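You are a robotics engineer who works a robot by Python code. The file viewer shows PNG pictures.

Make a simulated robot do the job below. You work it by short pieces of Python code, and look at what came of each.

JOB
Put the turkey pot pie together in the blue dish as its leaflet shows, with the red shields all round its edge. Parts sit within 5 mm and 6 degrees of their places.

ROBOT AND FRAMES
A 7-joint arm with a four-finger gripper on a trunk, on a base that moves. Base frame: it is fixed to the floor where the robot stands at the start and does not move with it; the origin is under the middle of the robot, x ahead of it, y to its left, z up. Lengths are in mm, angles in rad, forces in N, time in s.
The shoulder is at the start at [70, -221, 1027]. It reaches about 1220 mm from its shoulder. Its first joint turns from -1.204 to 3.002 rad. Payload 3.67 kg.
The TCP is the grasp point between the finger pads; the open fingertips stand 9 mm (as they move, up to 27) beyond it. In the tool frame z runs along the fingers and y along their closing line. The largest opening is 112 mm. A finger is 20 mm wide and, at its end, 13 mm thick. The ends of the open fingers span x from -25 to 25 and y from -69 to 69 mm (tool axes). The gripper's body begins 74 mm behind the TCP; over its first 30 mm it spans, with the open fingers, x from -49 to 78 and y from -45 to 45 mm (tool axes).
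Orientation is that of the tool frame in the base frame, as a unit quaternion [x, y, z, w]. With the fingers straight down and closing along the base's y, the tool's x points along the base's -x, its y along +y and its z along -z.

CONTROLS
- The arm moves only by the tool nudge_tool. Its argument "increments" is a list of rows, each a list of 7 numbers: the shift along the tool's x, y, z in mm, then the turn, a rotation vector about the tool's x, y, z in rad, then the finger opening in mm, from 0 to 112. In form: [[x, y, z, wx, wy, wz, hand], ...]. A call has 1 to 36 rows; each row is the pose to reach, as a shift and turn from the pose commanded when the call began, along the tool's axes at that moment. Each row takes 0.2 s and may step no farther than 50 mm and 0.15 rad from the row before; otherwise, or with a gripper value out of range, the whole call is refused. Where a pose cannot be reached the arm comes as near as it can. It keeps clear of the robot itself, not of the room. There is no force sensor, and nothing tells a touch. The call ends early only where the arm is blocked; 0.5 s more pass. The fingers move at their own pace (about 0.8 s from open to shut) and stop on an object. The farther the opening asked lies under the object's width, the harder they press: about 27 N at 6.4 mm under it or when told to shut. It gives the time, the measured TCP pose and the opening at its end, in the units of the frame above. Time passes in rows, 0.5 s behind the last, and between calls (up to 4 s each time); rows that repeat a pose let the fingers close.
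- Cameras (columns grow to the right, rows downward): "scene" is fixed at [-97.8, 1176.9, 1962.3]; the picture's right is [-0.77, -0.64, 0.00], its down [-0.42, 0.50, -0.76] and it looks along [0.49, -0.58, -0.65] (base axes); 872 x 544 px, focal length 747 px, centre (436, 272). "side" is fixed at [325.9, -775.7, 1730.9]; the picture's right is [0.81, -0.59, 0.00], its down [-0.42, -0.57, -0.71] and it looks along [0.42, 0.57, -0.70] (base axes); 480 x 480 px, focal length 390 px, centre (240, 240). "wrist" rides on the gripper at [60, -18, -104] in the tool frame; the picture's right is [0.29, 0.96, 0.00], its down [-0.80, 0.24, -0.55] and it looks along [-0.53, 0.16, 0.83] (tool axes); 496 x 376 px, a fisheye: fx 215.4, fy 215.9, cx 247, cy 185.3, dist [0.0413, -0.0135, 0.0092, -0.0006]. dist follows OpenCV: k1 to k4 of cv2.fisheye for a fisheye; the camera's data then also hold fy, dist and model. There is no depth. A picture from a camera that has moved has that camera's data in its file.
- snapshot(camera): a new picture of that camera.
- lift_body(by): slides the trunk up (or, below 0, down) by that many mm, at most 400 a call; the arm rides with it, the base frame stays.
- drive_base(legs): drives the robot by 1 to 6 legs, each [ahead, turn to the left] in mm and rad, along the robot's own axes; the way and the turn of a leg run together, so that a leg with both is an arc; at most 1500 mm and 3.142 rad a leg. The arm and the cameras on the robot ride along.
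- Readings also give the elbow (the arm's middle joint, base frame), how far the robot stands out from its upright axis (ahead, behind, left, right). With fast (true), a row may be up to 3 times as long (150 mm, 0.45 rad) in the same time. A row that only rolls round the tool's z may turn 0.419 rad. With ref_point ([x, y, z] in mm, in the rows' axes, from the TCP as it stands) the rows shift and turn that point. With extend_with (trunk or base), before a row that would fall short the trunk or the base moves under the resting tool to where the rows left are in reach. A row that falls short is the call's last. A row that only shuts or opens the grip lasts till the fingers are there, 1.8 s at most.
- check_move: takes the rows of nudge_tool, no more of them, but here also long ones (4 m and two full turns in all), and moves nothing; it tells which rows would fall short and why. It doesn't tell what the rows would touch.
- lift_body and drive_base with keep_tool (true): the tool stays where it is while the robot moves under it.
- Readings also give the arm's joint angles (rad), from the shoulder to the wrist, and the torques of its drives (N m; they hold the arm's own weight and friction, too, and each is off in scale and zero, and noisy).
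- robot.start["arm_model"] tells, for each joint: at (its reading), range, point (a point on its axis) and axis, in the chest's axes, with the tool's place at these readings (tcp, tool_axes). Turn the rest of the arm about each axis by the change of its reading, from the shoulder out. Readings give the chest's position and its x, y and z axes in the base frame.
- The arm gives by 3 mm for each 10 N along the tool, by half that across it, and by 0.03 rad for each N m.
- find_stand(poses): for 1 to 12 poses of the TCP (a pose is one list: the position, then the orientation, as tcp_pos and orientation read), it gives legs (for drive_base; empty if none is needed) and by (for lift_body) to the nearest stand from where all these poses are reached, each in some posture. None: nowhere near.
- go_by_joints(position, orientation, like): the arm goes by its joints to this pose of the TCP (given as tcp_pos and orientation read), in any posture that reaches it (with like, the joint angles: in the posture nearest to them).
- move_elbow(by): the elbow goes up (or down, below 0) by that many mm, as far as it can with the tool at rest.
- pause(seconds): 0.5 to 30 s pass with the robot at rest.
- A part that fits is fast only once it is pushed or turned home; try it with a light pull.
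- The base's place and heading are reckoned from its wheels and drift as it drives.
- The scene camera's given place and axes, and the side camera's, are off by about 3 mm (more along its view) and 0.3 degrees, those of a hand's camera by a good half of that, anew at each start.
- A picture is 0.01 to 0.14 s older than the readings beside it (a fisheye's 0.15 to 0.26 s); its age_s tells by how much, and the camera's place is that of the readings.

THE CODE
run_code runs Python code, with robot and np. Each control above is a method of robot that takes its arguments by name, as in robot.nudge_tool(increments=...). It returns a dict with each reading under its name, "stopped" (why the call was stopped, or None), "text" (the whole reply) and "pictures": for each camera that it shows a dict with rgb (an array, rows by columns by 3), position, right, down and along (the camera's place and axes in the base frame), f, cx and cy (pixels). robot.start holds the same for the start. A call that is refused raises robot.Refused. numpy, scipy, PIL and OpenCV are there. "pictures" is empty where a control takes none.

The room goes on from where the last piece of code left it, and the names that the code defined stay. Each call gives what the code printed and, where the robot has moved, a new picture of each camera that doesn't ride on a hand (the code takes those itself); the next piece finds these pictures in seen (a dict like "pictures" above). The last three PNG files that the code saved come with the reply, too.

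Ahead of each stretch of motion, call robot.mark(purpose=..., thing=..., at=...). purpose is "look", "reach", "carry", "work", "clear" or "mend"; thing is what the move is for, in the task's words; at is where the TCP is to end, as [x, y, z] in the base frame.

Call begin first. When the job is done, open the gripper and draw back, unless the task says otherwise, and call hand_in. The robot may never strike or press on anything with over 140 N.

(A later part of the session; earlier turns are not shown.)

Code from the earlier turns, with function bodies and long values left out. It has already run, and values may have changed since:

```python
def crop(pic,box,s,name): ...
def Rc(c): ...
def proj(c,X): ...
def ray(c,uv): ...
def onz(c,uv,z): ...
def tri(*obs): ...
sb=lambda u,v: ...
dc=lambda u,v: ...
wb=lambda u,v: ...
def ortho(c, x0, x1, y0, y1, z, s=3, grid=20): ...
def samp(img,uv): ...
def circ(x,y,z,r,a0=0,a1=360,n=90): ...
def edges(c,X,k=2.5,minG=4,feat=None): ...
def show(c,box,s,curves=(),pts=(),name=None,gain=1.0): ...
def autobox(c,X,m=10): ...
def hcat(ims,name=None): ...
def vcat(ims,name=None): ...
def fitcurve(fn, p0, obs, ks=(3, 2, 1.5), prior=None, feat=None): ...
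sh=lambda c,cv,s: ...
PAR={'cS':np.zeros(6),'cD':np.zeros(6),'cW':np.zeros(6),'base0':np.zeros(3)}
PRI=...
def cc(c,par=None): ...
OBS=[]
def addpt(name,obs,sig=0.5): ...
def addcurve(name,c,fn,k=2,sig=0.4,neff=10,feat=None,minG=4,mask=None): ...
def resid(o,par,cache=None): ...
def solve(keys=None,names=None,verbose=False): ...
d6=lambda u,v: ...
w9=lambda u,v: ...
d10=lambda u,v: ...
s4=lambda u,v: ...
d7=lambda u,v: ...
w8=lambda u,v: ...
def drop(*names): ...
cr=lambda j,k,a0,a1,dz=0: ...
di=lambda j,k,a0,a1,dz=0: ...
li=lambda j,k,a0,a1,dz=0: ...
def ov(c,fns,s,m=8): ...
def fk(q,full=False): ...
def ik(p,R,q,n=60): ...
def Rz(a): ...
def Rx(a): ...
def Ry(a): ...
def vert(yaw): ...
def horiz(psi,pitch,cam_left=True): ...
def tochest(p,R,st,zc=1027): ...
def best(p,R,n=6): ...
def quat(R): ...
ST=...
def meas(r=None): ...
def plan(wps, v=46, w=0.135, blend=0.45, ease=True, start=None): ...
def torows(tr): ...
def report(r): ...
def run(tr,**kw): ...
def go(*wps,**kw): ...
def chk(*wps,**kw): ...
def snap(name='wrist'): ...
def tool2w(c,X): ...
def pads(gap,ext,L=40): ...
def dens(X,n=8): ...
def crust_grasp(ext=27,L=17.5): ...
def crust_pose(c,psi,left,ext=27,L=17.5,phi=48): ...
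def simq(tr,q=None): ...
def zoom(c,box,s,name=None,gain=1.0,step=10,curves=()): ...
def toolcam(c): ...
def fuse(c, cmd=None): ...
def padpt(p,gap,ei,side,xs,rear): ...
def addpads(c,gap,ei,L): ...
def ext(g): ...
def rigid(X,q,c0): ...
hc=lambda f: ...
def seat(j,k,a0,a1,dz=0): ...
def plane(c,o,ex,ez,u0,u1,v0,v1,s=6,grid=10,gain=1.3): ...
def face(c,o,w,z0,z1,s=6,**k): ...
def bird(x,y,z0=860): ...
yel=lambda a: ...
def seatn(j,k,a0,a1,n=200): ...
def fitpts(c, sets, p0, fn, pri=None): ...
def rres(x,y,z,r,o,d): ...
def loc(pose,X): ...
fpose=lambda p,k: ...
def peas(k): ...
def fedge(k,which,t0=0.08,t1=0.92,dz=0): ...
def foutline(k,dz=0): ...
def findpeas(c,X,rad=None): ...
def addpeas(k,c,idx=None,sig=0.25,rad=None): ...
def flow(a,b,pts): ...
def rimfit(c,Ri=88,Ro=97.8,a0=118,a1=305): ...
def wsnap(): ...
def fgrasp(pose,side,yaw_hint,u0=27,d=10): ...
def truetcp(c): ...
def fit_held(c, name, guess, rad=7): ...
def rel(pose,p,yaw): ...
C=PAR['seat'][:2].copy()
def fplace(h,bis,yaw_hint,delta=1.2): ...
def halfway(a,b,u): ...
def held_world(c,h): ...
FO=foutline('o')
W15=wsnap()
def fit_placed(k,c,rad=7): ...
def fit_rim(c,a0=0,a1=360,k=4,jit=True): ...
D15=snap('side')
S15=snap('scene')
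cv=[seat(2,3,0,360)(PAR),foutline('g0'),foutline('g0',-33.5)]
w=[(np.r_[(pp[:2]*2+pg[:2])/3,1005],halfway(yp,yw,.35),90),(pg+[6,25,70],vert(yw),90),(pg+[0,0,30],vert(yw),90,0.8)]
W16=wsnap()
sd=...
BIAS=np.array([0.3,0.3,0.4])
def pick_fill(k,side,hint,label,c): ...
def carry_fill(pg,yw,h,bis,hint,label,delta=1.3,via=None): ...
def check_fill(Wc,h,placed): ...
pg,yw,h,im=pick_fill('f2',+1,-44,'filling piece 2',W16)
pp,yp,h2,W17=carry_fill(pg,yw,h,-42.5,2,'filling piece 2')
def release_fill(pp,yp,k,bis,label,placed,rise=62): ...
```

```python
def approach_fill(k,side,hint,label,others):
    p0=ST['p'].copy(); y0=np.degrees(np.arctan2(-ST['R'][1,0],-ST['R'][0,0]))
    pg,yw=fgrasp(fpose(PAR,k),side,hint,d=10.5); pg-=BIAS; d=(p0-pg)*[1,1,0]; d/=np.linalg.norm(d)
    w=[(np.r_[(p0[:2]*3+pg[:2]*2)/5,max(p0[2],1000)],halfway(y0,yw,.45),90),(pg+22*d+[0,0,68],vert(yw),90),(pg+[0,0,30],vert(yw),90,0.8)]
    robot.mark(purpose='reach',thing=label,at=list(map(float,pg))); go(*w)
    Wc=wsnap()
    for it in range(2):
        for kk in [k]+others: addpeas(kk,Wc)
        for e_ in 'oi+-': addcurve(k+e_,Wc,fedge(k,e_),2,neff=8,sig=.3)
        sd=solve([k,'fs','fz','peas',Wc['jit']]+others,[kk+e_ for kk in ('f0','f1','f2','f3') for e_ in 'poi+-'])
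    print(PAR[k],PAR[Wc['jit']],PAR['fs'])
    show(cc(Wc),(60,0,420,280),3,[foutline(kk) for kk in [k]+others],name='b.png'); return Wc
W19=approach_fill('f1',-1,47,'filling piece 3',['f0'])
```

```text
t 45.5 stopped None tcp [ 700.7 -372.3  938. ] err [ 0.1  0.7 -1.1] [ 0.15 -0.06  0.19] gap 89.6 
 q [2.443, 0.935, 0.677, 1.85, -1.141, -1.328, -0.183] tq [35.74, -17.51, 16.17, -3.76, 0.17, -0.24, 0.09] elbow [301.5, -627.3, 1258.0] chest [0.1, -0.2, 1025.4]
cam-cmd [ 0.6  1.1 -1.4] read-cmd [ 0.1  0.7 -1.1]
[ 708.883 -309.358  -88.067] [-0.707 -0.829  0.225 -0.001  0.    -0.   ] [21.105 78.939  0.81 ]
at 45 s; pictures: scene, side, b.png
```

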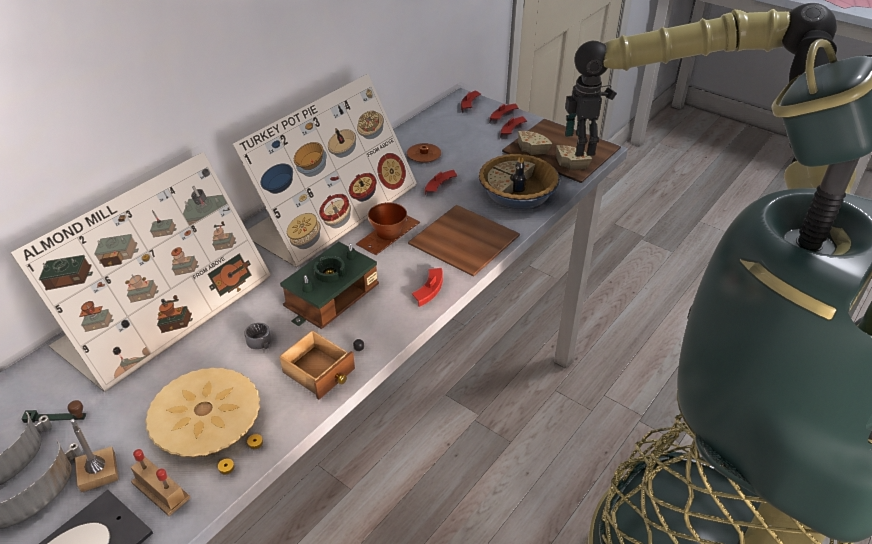

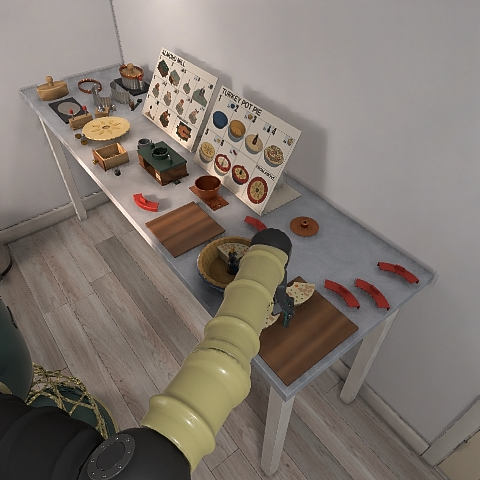

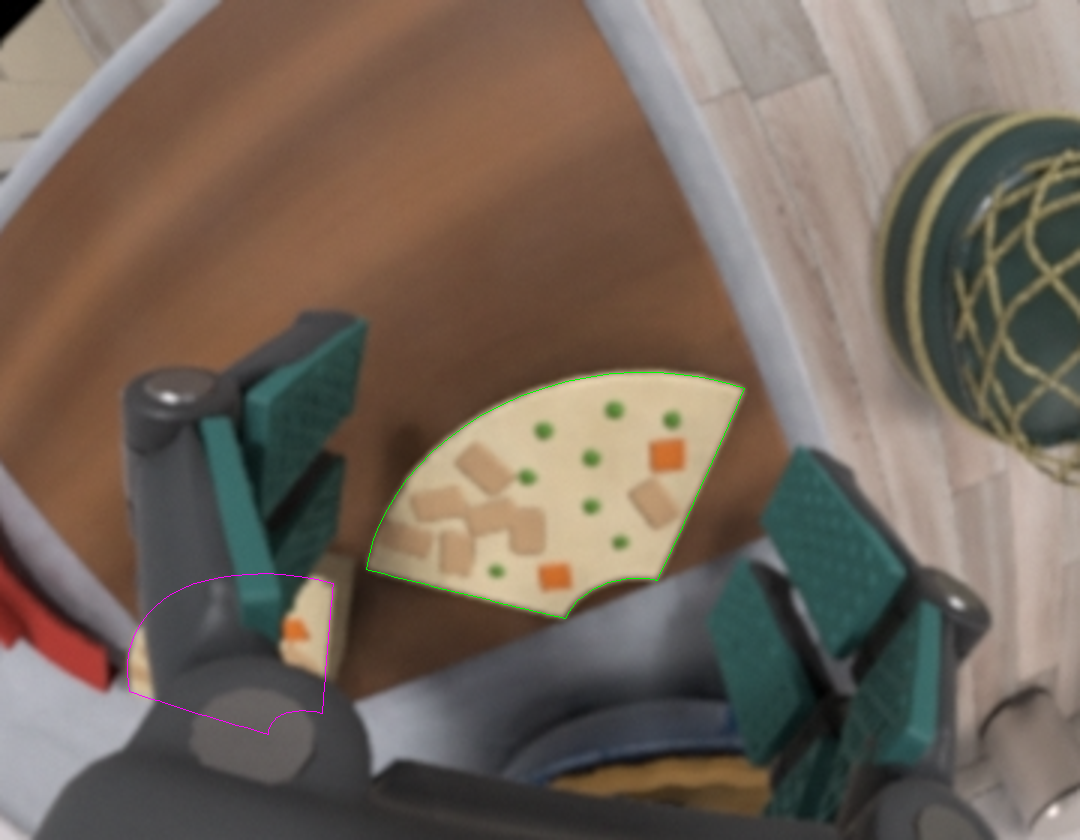

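```python
OBS[:]=[o for o in OBS if not(o[0]=='f0p' and o[1] is W19)]
def fplace(h,bis,yaw_hint,delta):
    yaw=bis-h[3]; yaw+=360*np.round((yaw_hint-yaw)/360)
    p=np.r_[C+delta,0]-Rz(yaw)@[h[0],h[1],0]; p[2]=PAR['seat'][2]+1.3+21.8
    return p-BIAS,yaw
pg,yw,h,im=pick_fill('f1',-1,47,'filling piece 3',W19)
pp,yp,h2,W20=carry_fill(pg,yw,h,-133.7,2,'filling piece 3',delta=np.array([-2.6,-0.5]))
check_fill(W20,h2,[])
```

```text
t 47.7 stopped None tcp [ 699.5 -372.9  909.8] err [-0.9 -0.1 -0.9] [ 0.26 -0.01  0.1 ] gap 72.0 
 q [2.419, 0.934, 0.654, 1.864, -1.161, -1.285, -0.176] tq [35.01, -16.85, 15.55, -3.29, 0.02, -0.38, 0.01] elbow [308.2, -628.0, 1253.4] chest [-0.1, -0.5, 1025.4]
cam-cmd [1.2 2.  0.2] read-cmd [-0.9 -0.1 -0.9]
h peas 8 pose [  51.293   37.072  -12.573 -134.445] tilt [-0.266 -0.026] +- [0.313 0.323]
[ 697.781 -206.174  931.759] 0.7446237299145082
t 50.6 stopped None tcp [ 696.1 -206.2  933.6] err [-1.7 -0.   1.8] [0.   0.   0.17] gap 72.0 
 q [2.45, 0.618, 0.644, 1.904, -0.963, -1.122, 0.794] tq [36.04, -7.9, 12.24, -5.15, 0.25, 0.33, -0.13] elbow [373.8, -504.0, 1345.8] chest [-0.2, -0.5, 1025.6]
cam-cmd [0.6 0.3 3. ] read-cmd [-1.7 -0.   1.8]
h peas 8 pose [  51.285   37.474  -12.768 -134.148] tilt [0.384 0.046] +- [0.364 0.348]
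origin-C [ -2.364  -0.316 922.997] bisector -133.29440915261466 jit [-0.446  1.623 -0.68   0.001  0.    -0.   ] tips z 913.8930990720147
at 51 s; pictures: scene, side, a.png
```

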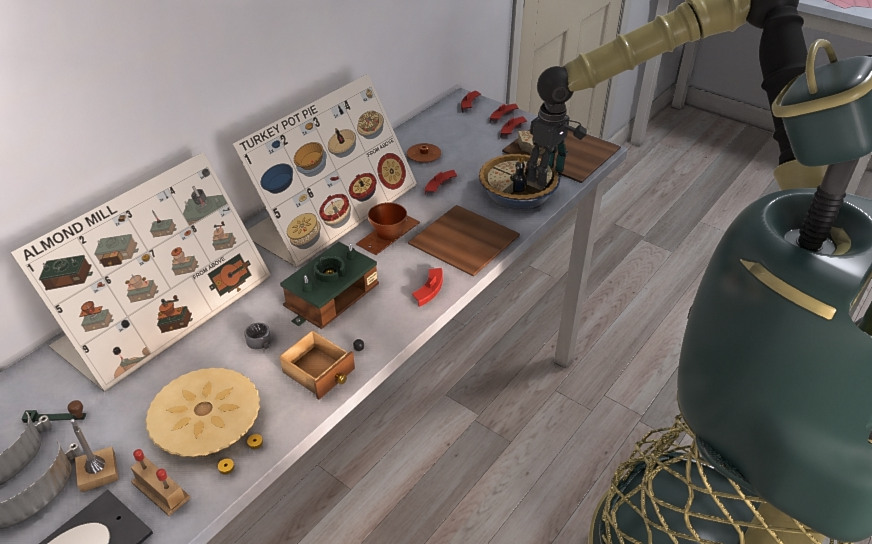

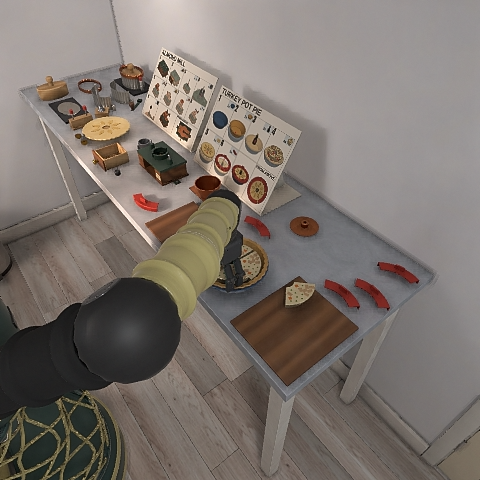

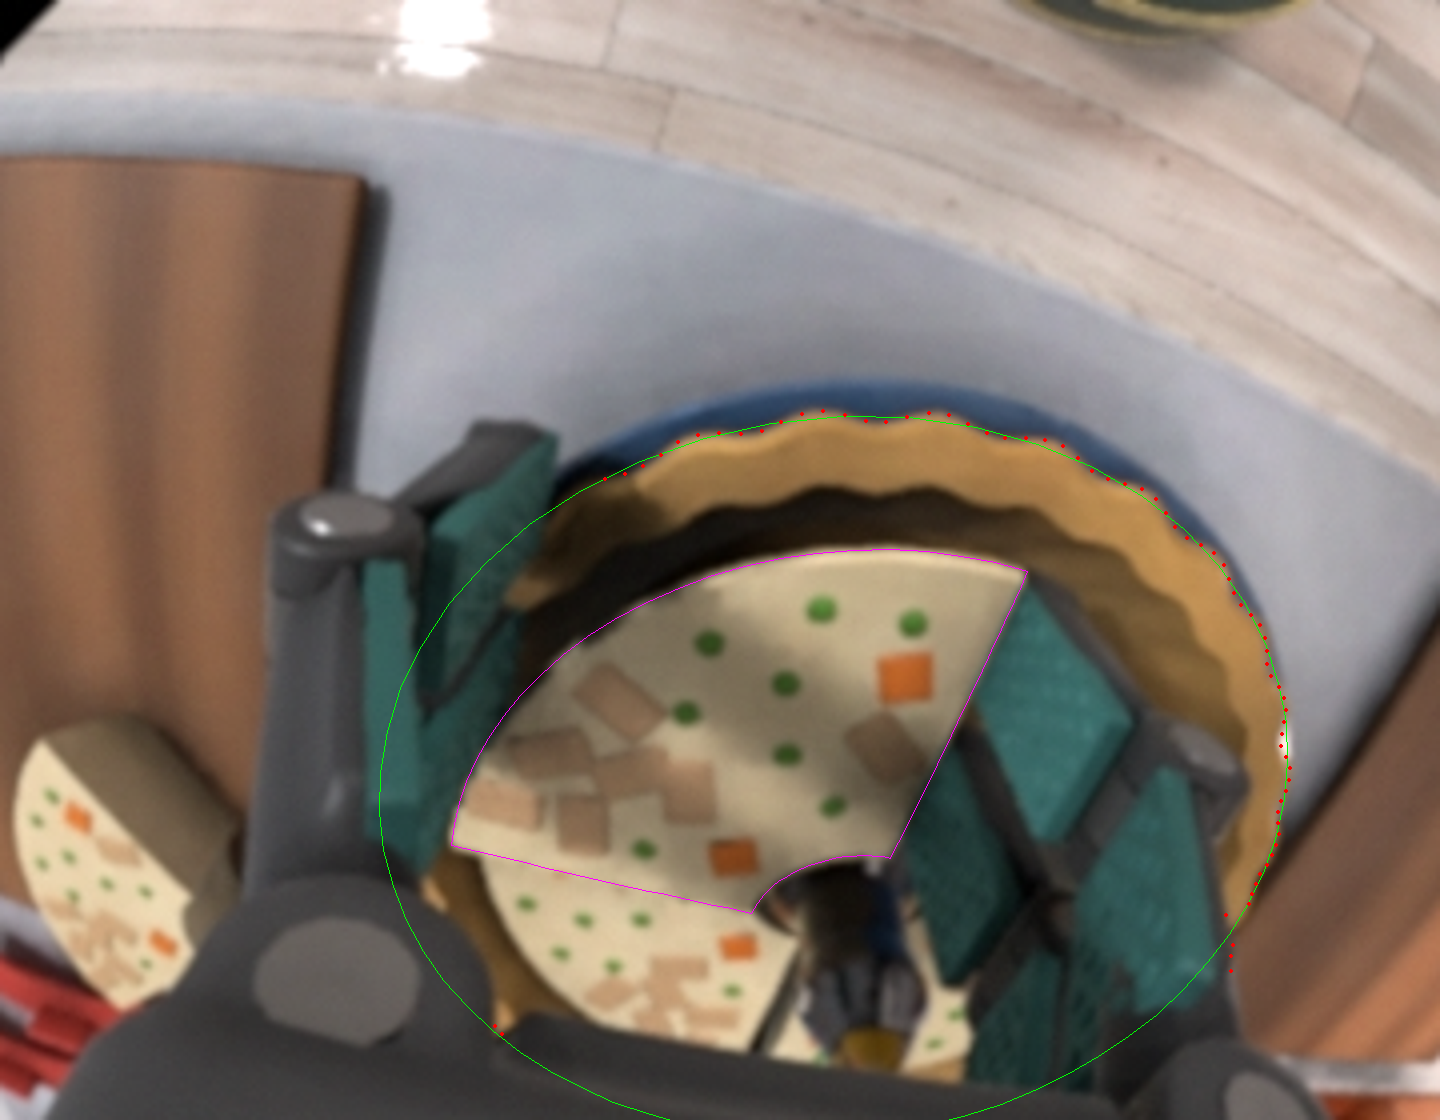

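```python
W21=release_fill(pp+[0,0,2],yp,'g2',-132.5,'filling piece 3',['g1'],rise=62)
```

```text
t 52.5 stopped None tcp [ 695.9 -205.4  996.7] err [-1.9  0.8  0.9] [ 0.   -0.23  0.06] gap 90.0 
 q [2.512, 0.628, 0.684, 1.868, -0.911, -1.22, 0.766] tq [38.04, -8.45, 13.6, -6.87, 0.09, -0.1, 0.04] elbow [346.5, -506.7, 1360.5] chest [-0.1, -0.4, 1025.0]
cam-cmd [-0.9  0.1  0.6] read-cmd [-1.9  0.8  0.9]
g2 [  -0.517   -1.027  898.769 -132.86 ] [ 0.116 -0.084] mid z 898.6449353119108 [-0.248  0.251  1.939  0.     0.001 -0.002]
at 52 s; pictures: scene, side, a.png
```

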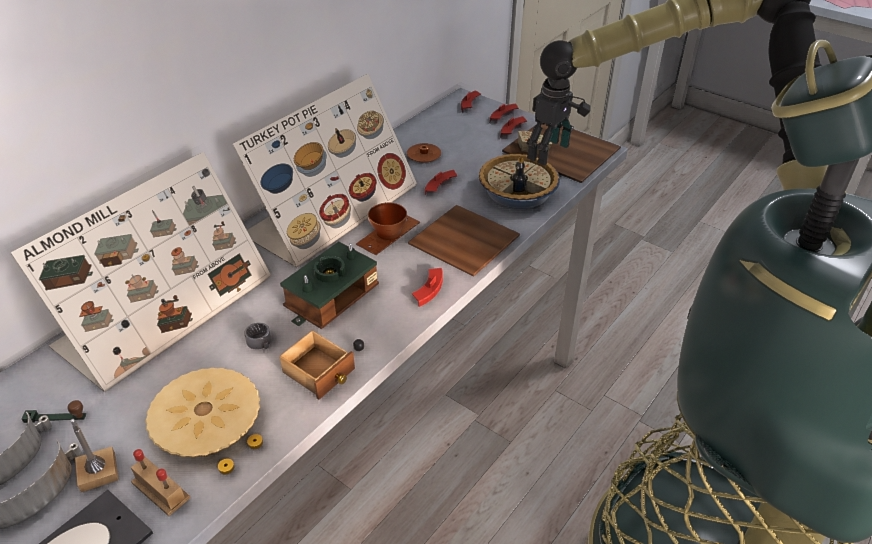

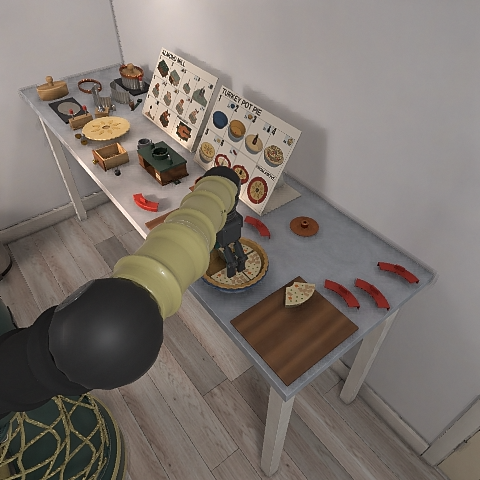

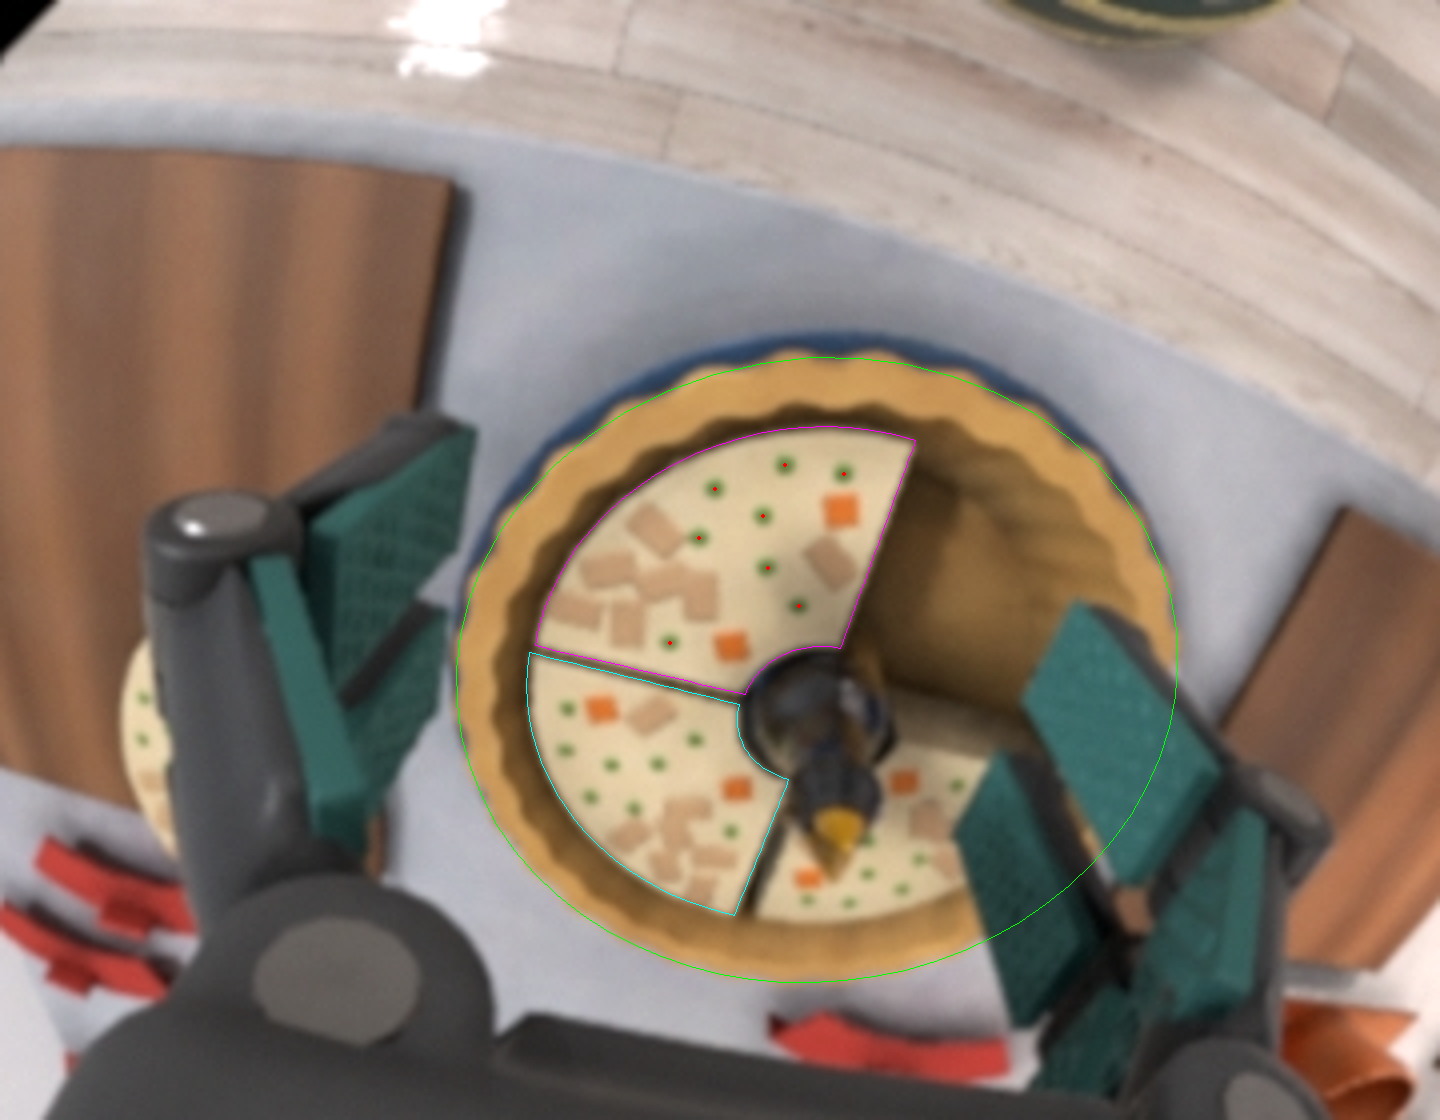

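```python
W22=approach_fill('f0',-1,47,'filling piece 4',[])
pg,yw,h,im=pick_fill('f0',-1,47,'filling piece 4',W22)
def fplace(h,bis,yaw_hint,delta):
    yaw=bis-h[3]; yaw+=360*np.round((yaw_hint-yaw)/360)
    p=np.r_[C+delta,0]-Rz(yaw)@[h[0],h[1],0]; p[2]=935.4
    return p-BIAS,yaw
pp,yp=fplace(h,136.8,-88,np.array([-2.2,2.0])); e=Rz(136.8)[:,0]
w=[(pg+[0,0,45],vert(yw),58,0.6),(np.r_[pg[:2]*.85+pp[:2]*.15,1020],halfway(yw,yp,.15),58),(pp*[1,1,0]+9*e+[0,0,1020],vert(yp),58),(pp+6*e+[0,0,24],vert(yp),58,0.6),(pp+2.5*e+[0,0,9],vert(yp),58,0.25),(pp,vert(yp),58,0.2)]
chk(*w)
```

```text
t 54.7 stopped None tcp [ 822.1 -370.4  940.3] err [-0.8 -0.8  1.2] [-0.15  0.06 -0.2 ] gap 89.5 
 q [2.265, 0.757, 0.747, 1.513, -1.058, -1.33, -0.33] tq [43.91, -11.62, 16.04, -4.21, 0.04, -0.15, 0.06] elbow [391.8, -559.1, 1260.3] chest [0.1, -0.6, 1025.6]
cam-cmd [-0.2  0.1  1. ] read-cmd [-0.8 -0.8  1.2]
[ 831.214 -305.985  -88.11 ] [-0.715 -0.078  1.407 -0.001  0.    -0.   ] [21.093 78.984  0.808]
t 56.6 stopped None tcp [ 823.1 -368.2  909.3] err [ 0.2  1.2 -0.2] [-0.05  0.11 -0.22] gap 72.0 
 q [2.229, 0.763, 0.745, 1.527, -1.08, -1.293, -0.318] tq [43.32, -11.25, 15.08, -5.11, 0.06, -0.2, -0.08] elbow [399.5, -560.6, 1245.2] chest [1.2, -0.2, 1028.5]
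cam-cmd [1.2 0.8 1. ] read-cmd [ 0.2  1.2 -0.2]
h peas 8 pose [  50.877   37.263  -11.454 -134.299] tilt [ 0.152 -0.211] +- [0.319 0.319]
25 rows: every row is in reach
at 57 s; pictures: scene, side, b.png
```

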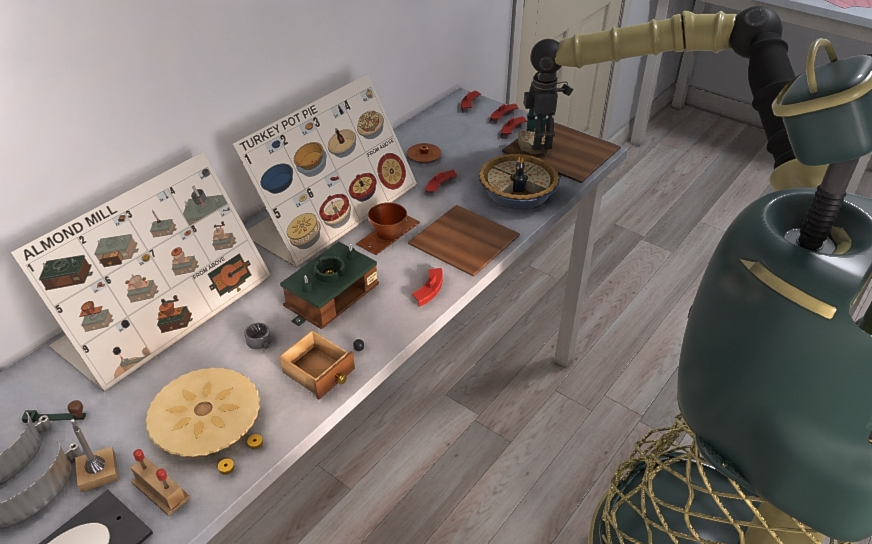

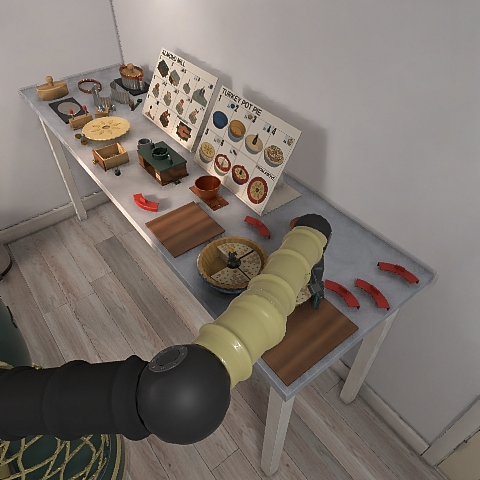

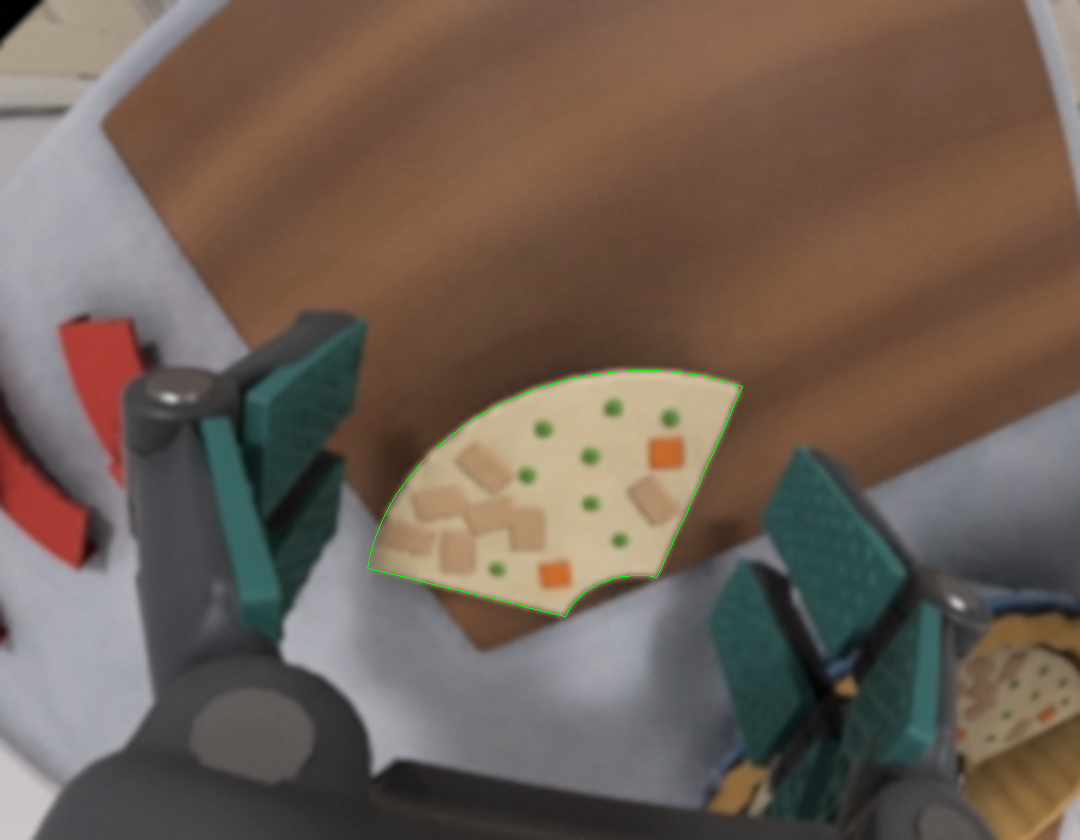

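```python
robot.mark(purpose='carry',thing='filling piece 4',at=list(map(float,pp)))
go(*w); W23=wsnap(); h2,im=fit_held(W23,'h',h)
check_fill(W23,h2,[])
```

```text
t 61.9 stopped None tcp [ 711.1 -116.2  934.3] err [ 0.3 -0.4 -0.7] [0.08 0.08 0.2 ] gap 72.0 
 q [2.552, 0.248, 0.44, 1.848, -0.567, -0.901, 2.183] tq [41.26, 0.21, 6.98, -8.8, 0.0, -0.1, 0.12] elbow [381.1, -336.3, 1431.3] chest [1.9, -0.3, 1026.9]
cam-cmd [ 0.8  0.2 -0.5] read-cmd [ 0.3 -0.4 -0.7]
h peas 8 pose [  51.065   37.57   -11.467 -134.355] tilt [ 0.221 -0.788] +- [0.341 0.342]
origin-C [ -0.215   0.221 924.898] bisector 136.92450085649355 jit [ 0.693  2.281 -0.745  0.001 -0.001 -0.   ] tips z 914.5712905533594
at 62 s; pictures: scene, side, a.png
```

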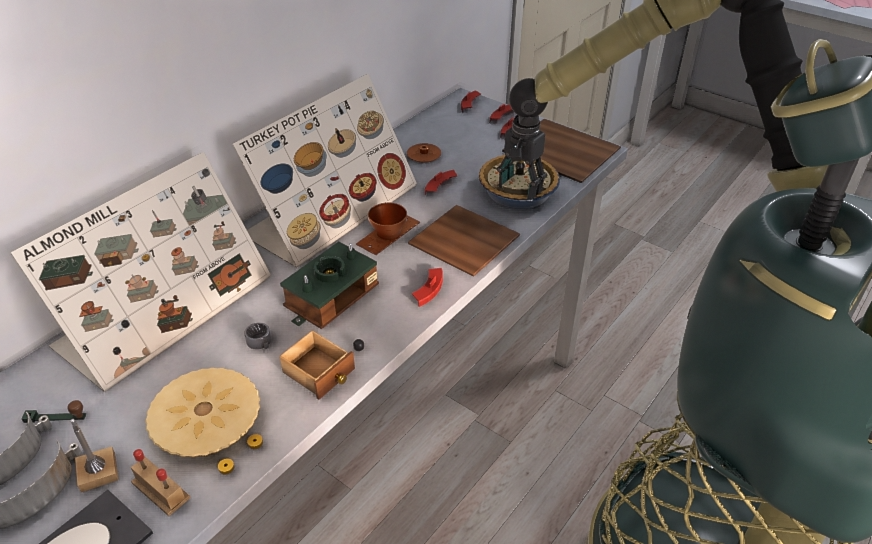

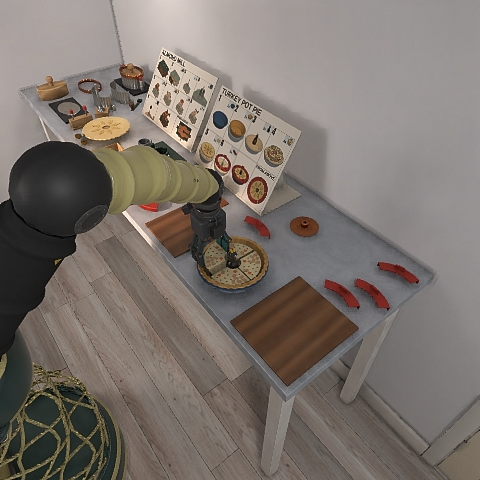

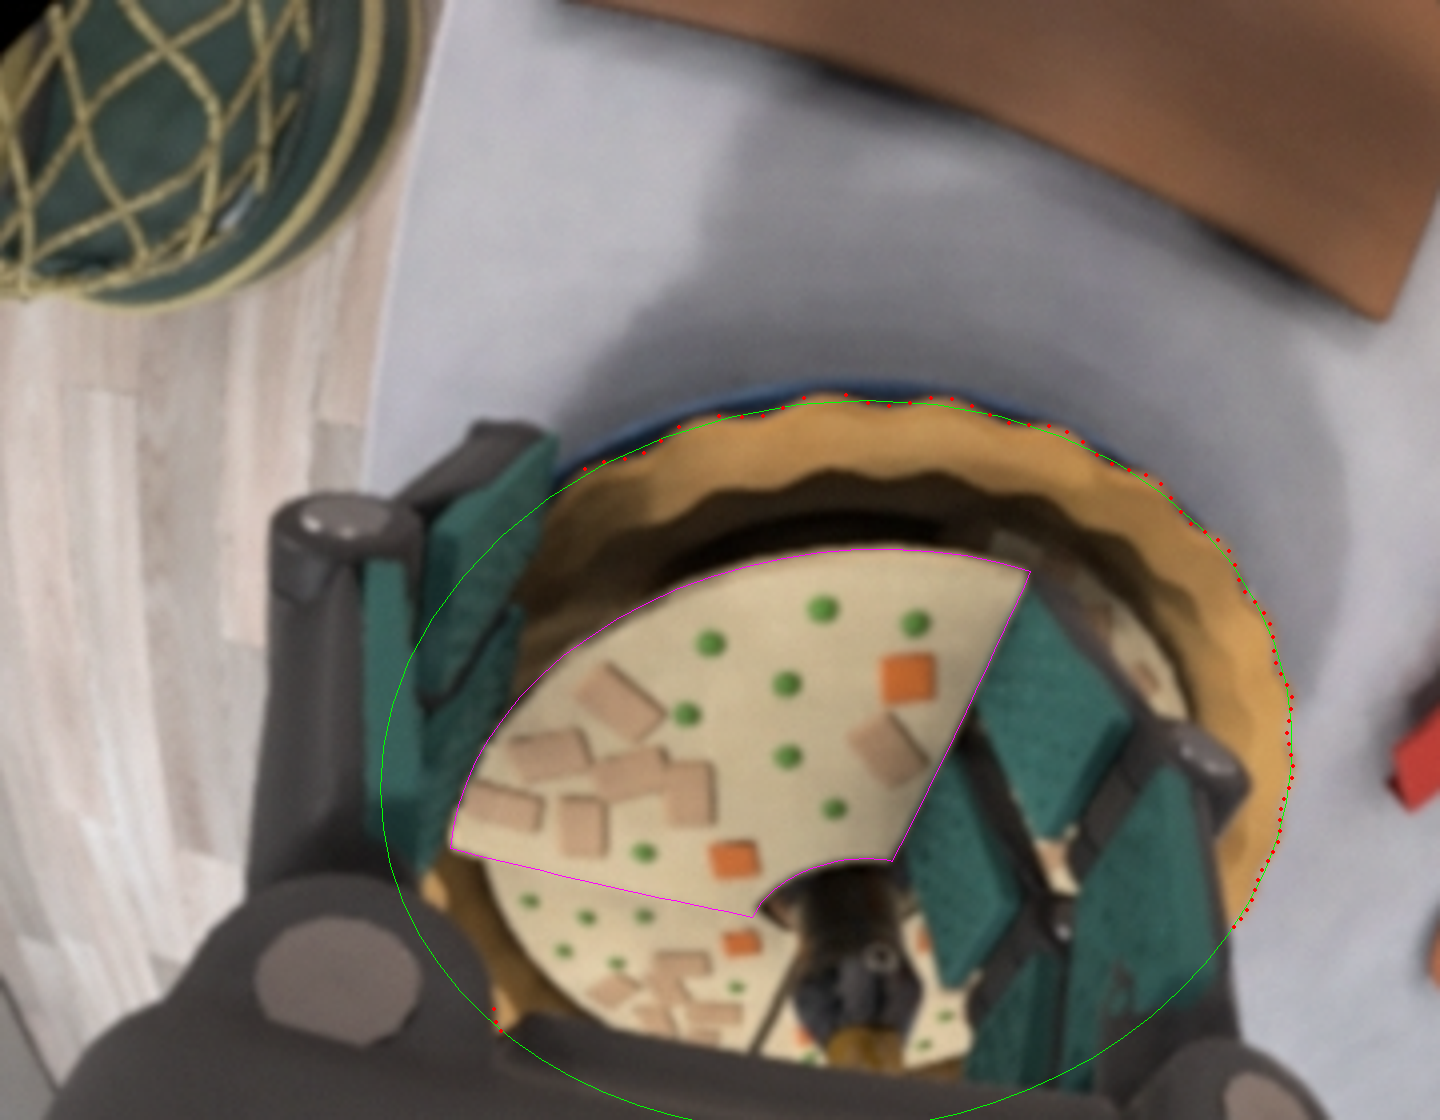

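```python
uv=addpeas('g2',W23,rad=5); print(uv, proj(cc(W23),peas('g2')(PAR)))
solve([W23['jit']],['g2p','se_o'])
f=held_world(W23,h2); o=f([0,0,0])[0]; print(o-np.r_[C,0],PAR[W23['jit']],truetcp(W23)[0]-ST['p'])
show(cc(W23),(140,90,400,280),6,[seat(2,3,0,360)(PAR),f(FO),foutline('g2'),foutline('g0'),foutline('g1')],pts=uv,name='a.png',gain=1.3)
D23=snap('side'); show(cc(D23),(190,228,275,298),12,[seat(2,3,0,360)(PAR),f(FO),foutline('g2'),foutline('g0'),foutline('g1')],name='b.png',gain=1.3)
```

```text
[[244.15  246.864]
 [214.375 240.985]
 [201.075 237.807]
 [221.26  229.02 ]
 [206.858 229.418]
 [192.599 225.249]] [[244.614 244.221]
 [214.952 237.957]
 [201.652 234.746]
 [221.737 226.166]
 [233.031 219.843]
 [207.355 226.354]
 [193.136 222.109]
 [193.006 210.597]]
[  0.021   0.466 922.347] [ 0.88   1.219  1.182 -0.002 -0.003 -0.006] [ 2.181 -1.103 -1.059]
at 62 s; pictures: a.png, b.png
```

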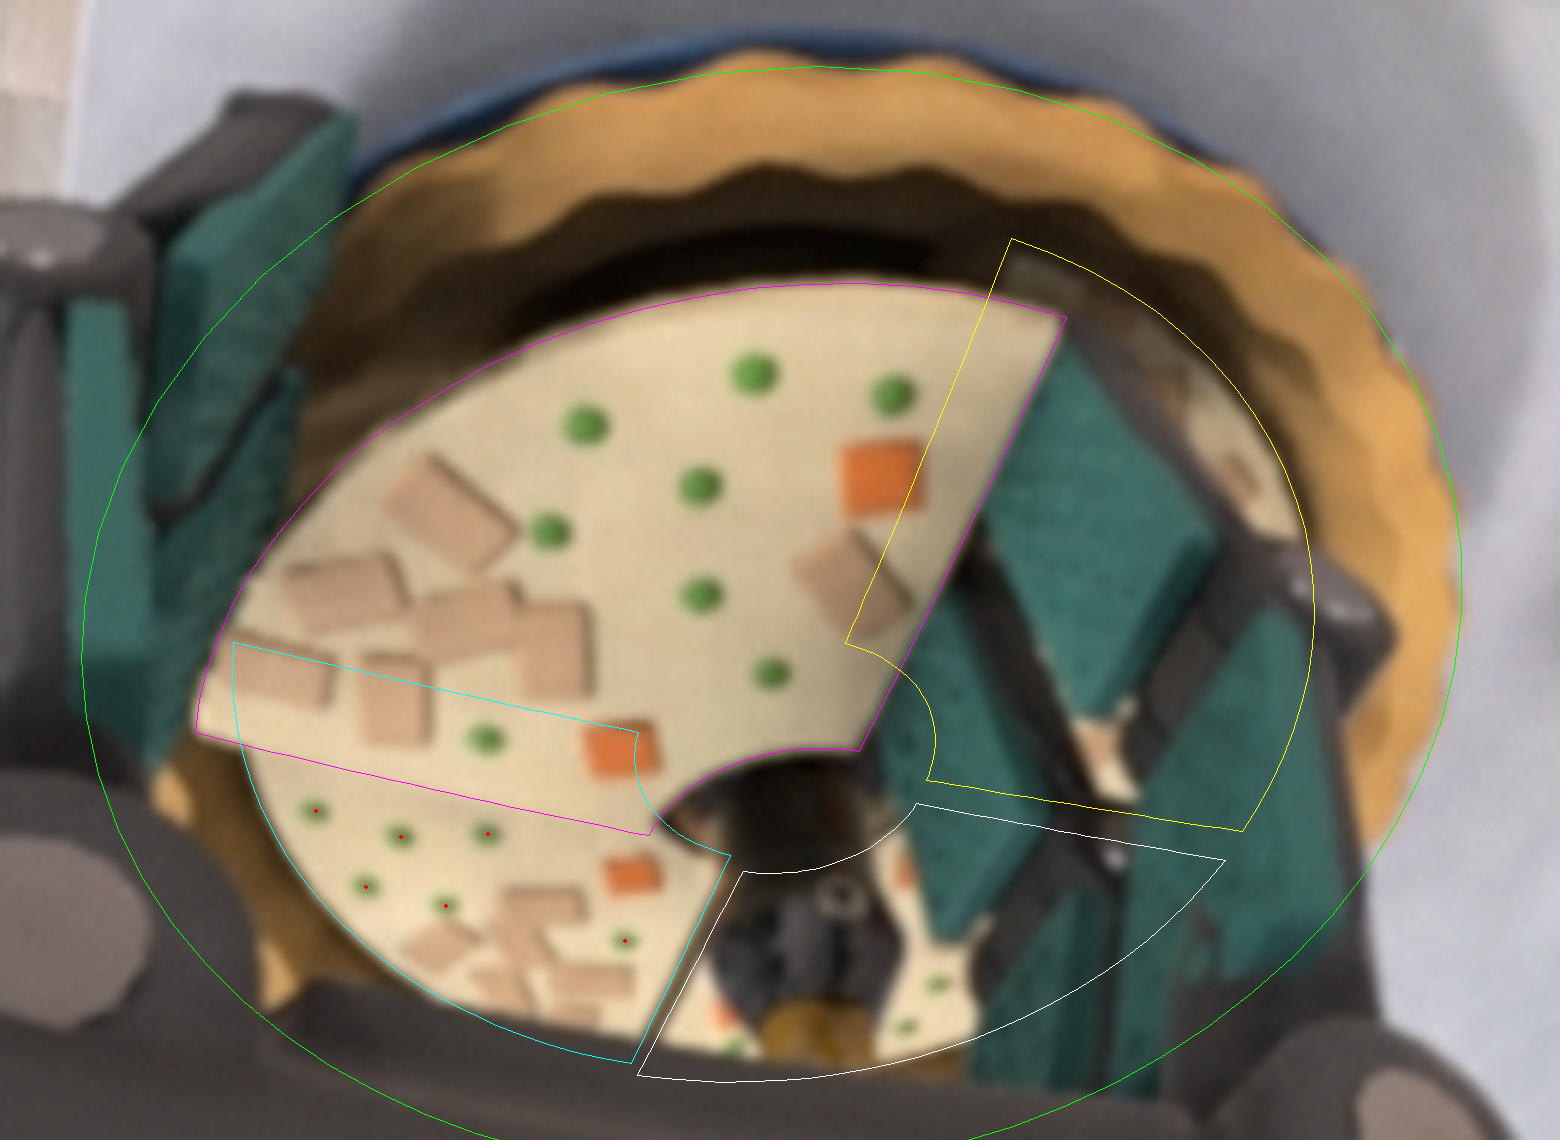

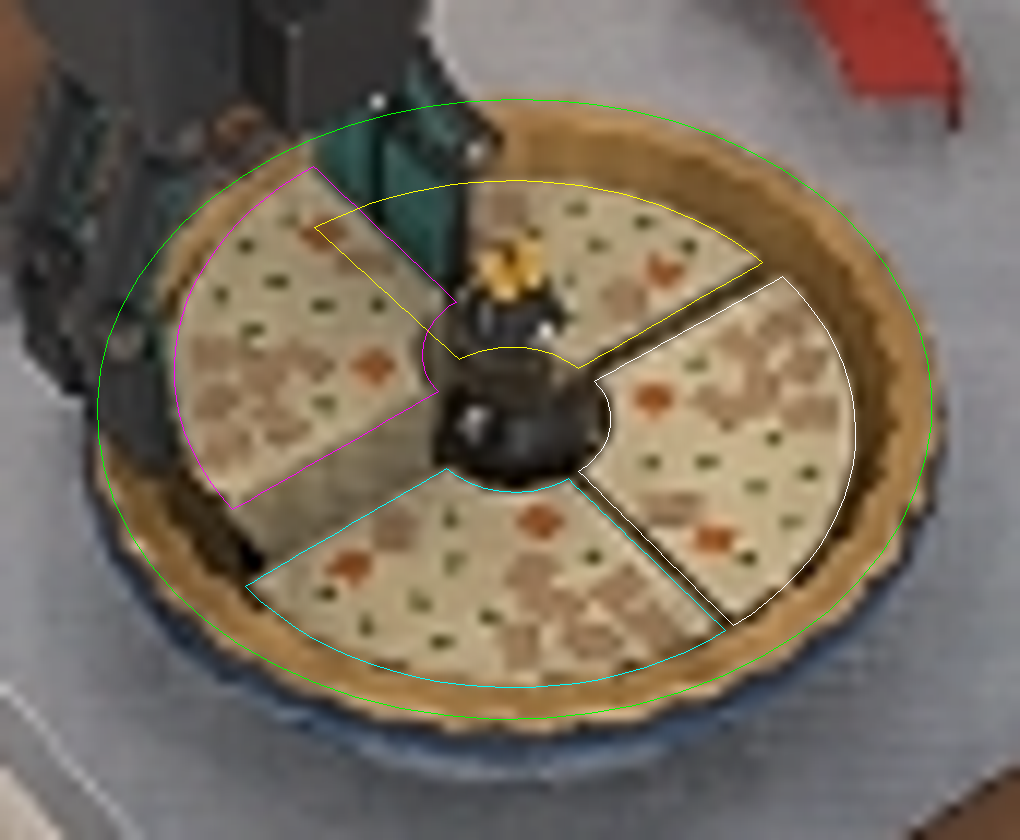

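```python
pp=pp+[-1.4,0.9,0]
robot.mark(purpose='carry',thing='filling piece 4',at=list(map(float,pp)))
run([(pp,vert(yp),58)])
W24=release_fill(pp,yp,'g3',137.4,'filling piece 4',['g2'],rise=75)
```

```text
t 62.6 stopped None tcp [ 709.2 -114.6  936.4] err [-0.2  0.3  1.4] [0.  0.  0.2] gap 72.0 
 q [2.555, 0.246, 0.44, 1.852, -0.565, -0.899, 2.185] tq [39.98, 1.54, 7.09, -9.88, 0.13, -0.22, -0.03] elbow [377.8, -333.7, 1431.9] chest [1.8, -0.2, 1026.9]
t 64.4 stopped None tcp [ 709.7 -115.1 1010. ] err [ 0.3 -0.2  0. ] [ 0.08 -0.08  0.2 ] gap 89.3 
 q [2.63, 0.267, 0.471, 1.801, -0.522, -1.028, 2.154] tq [37.18, 0.75, 6.86, -10.35, 0.01, -0.13, -0.01] elbow [345.5, -344.4, 1450.6] chest [1.8, -0.2, 1027.1]
cam-cmd [ 1.8  1.2 -0.3] read-cmd [ 0.3 -0.2  0. ]
g3 [  0.064   1.195 897.636 139.682] [-0.592 -0.21 ] mid z 897.1618304225557 [ 0.733 -0.42   2.259  0.    -0.    -0.003]
at 64 s; pictures: scene, side, a.png
```

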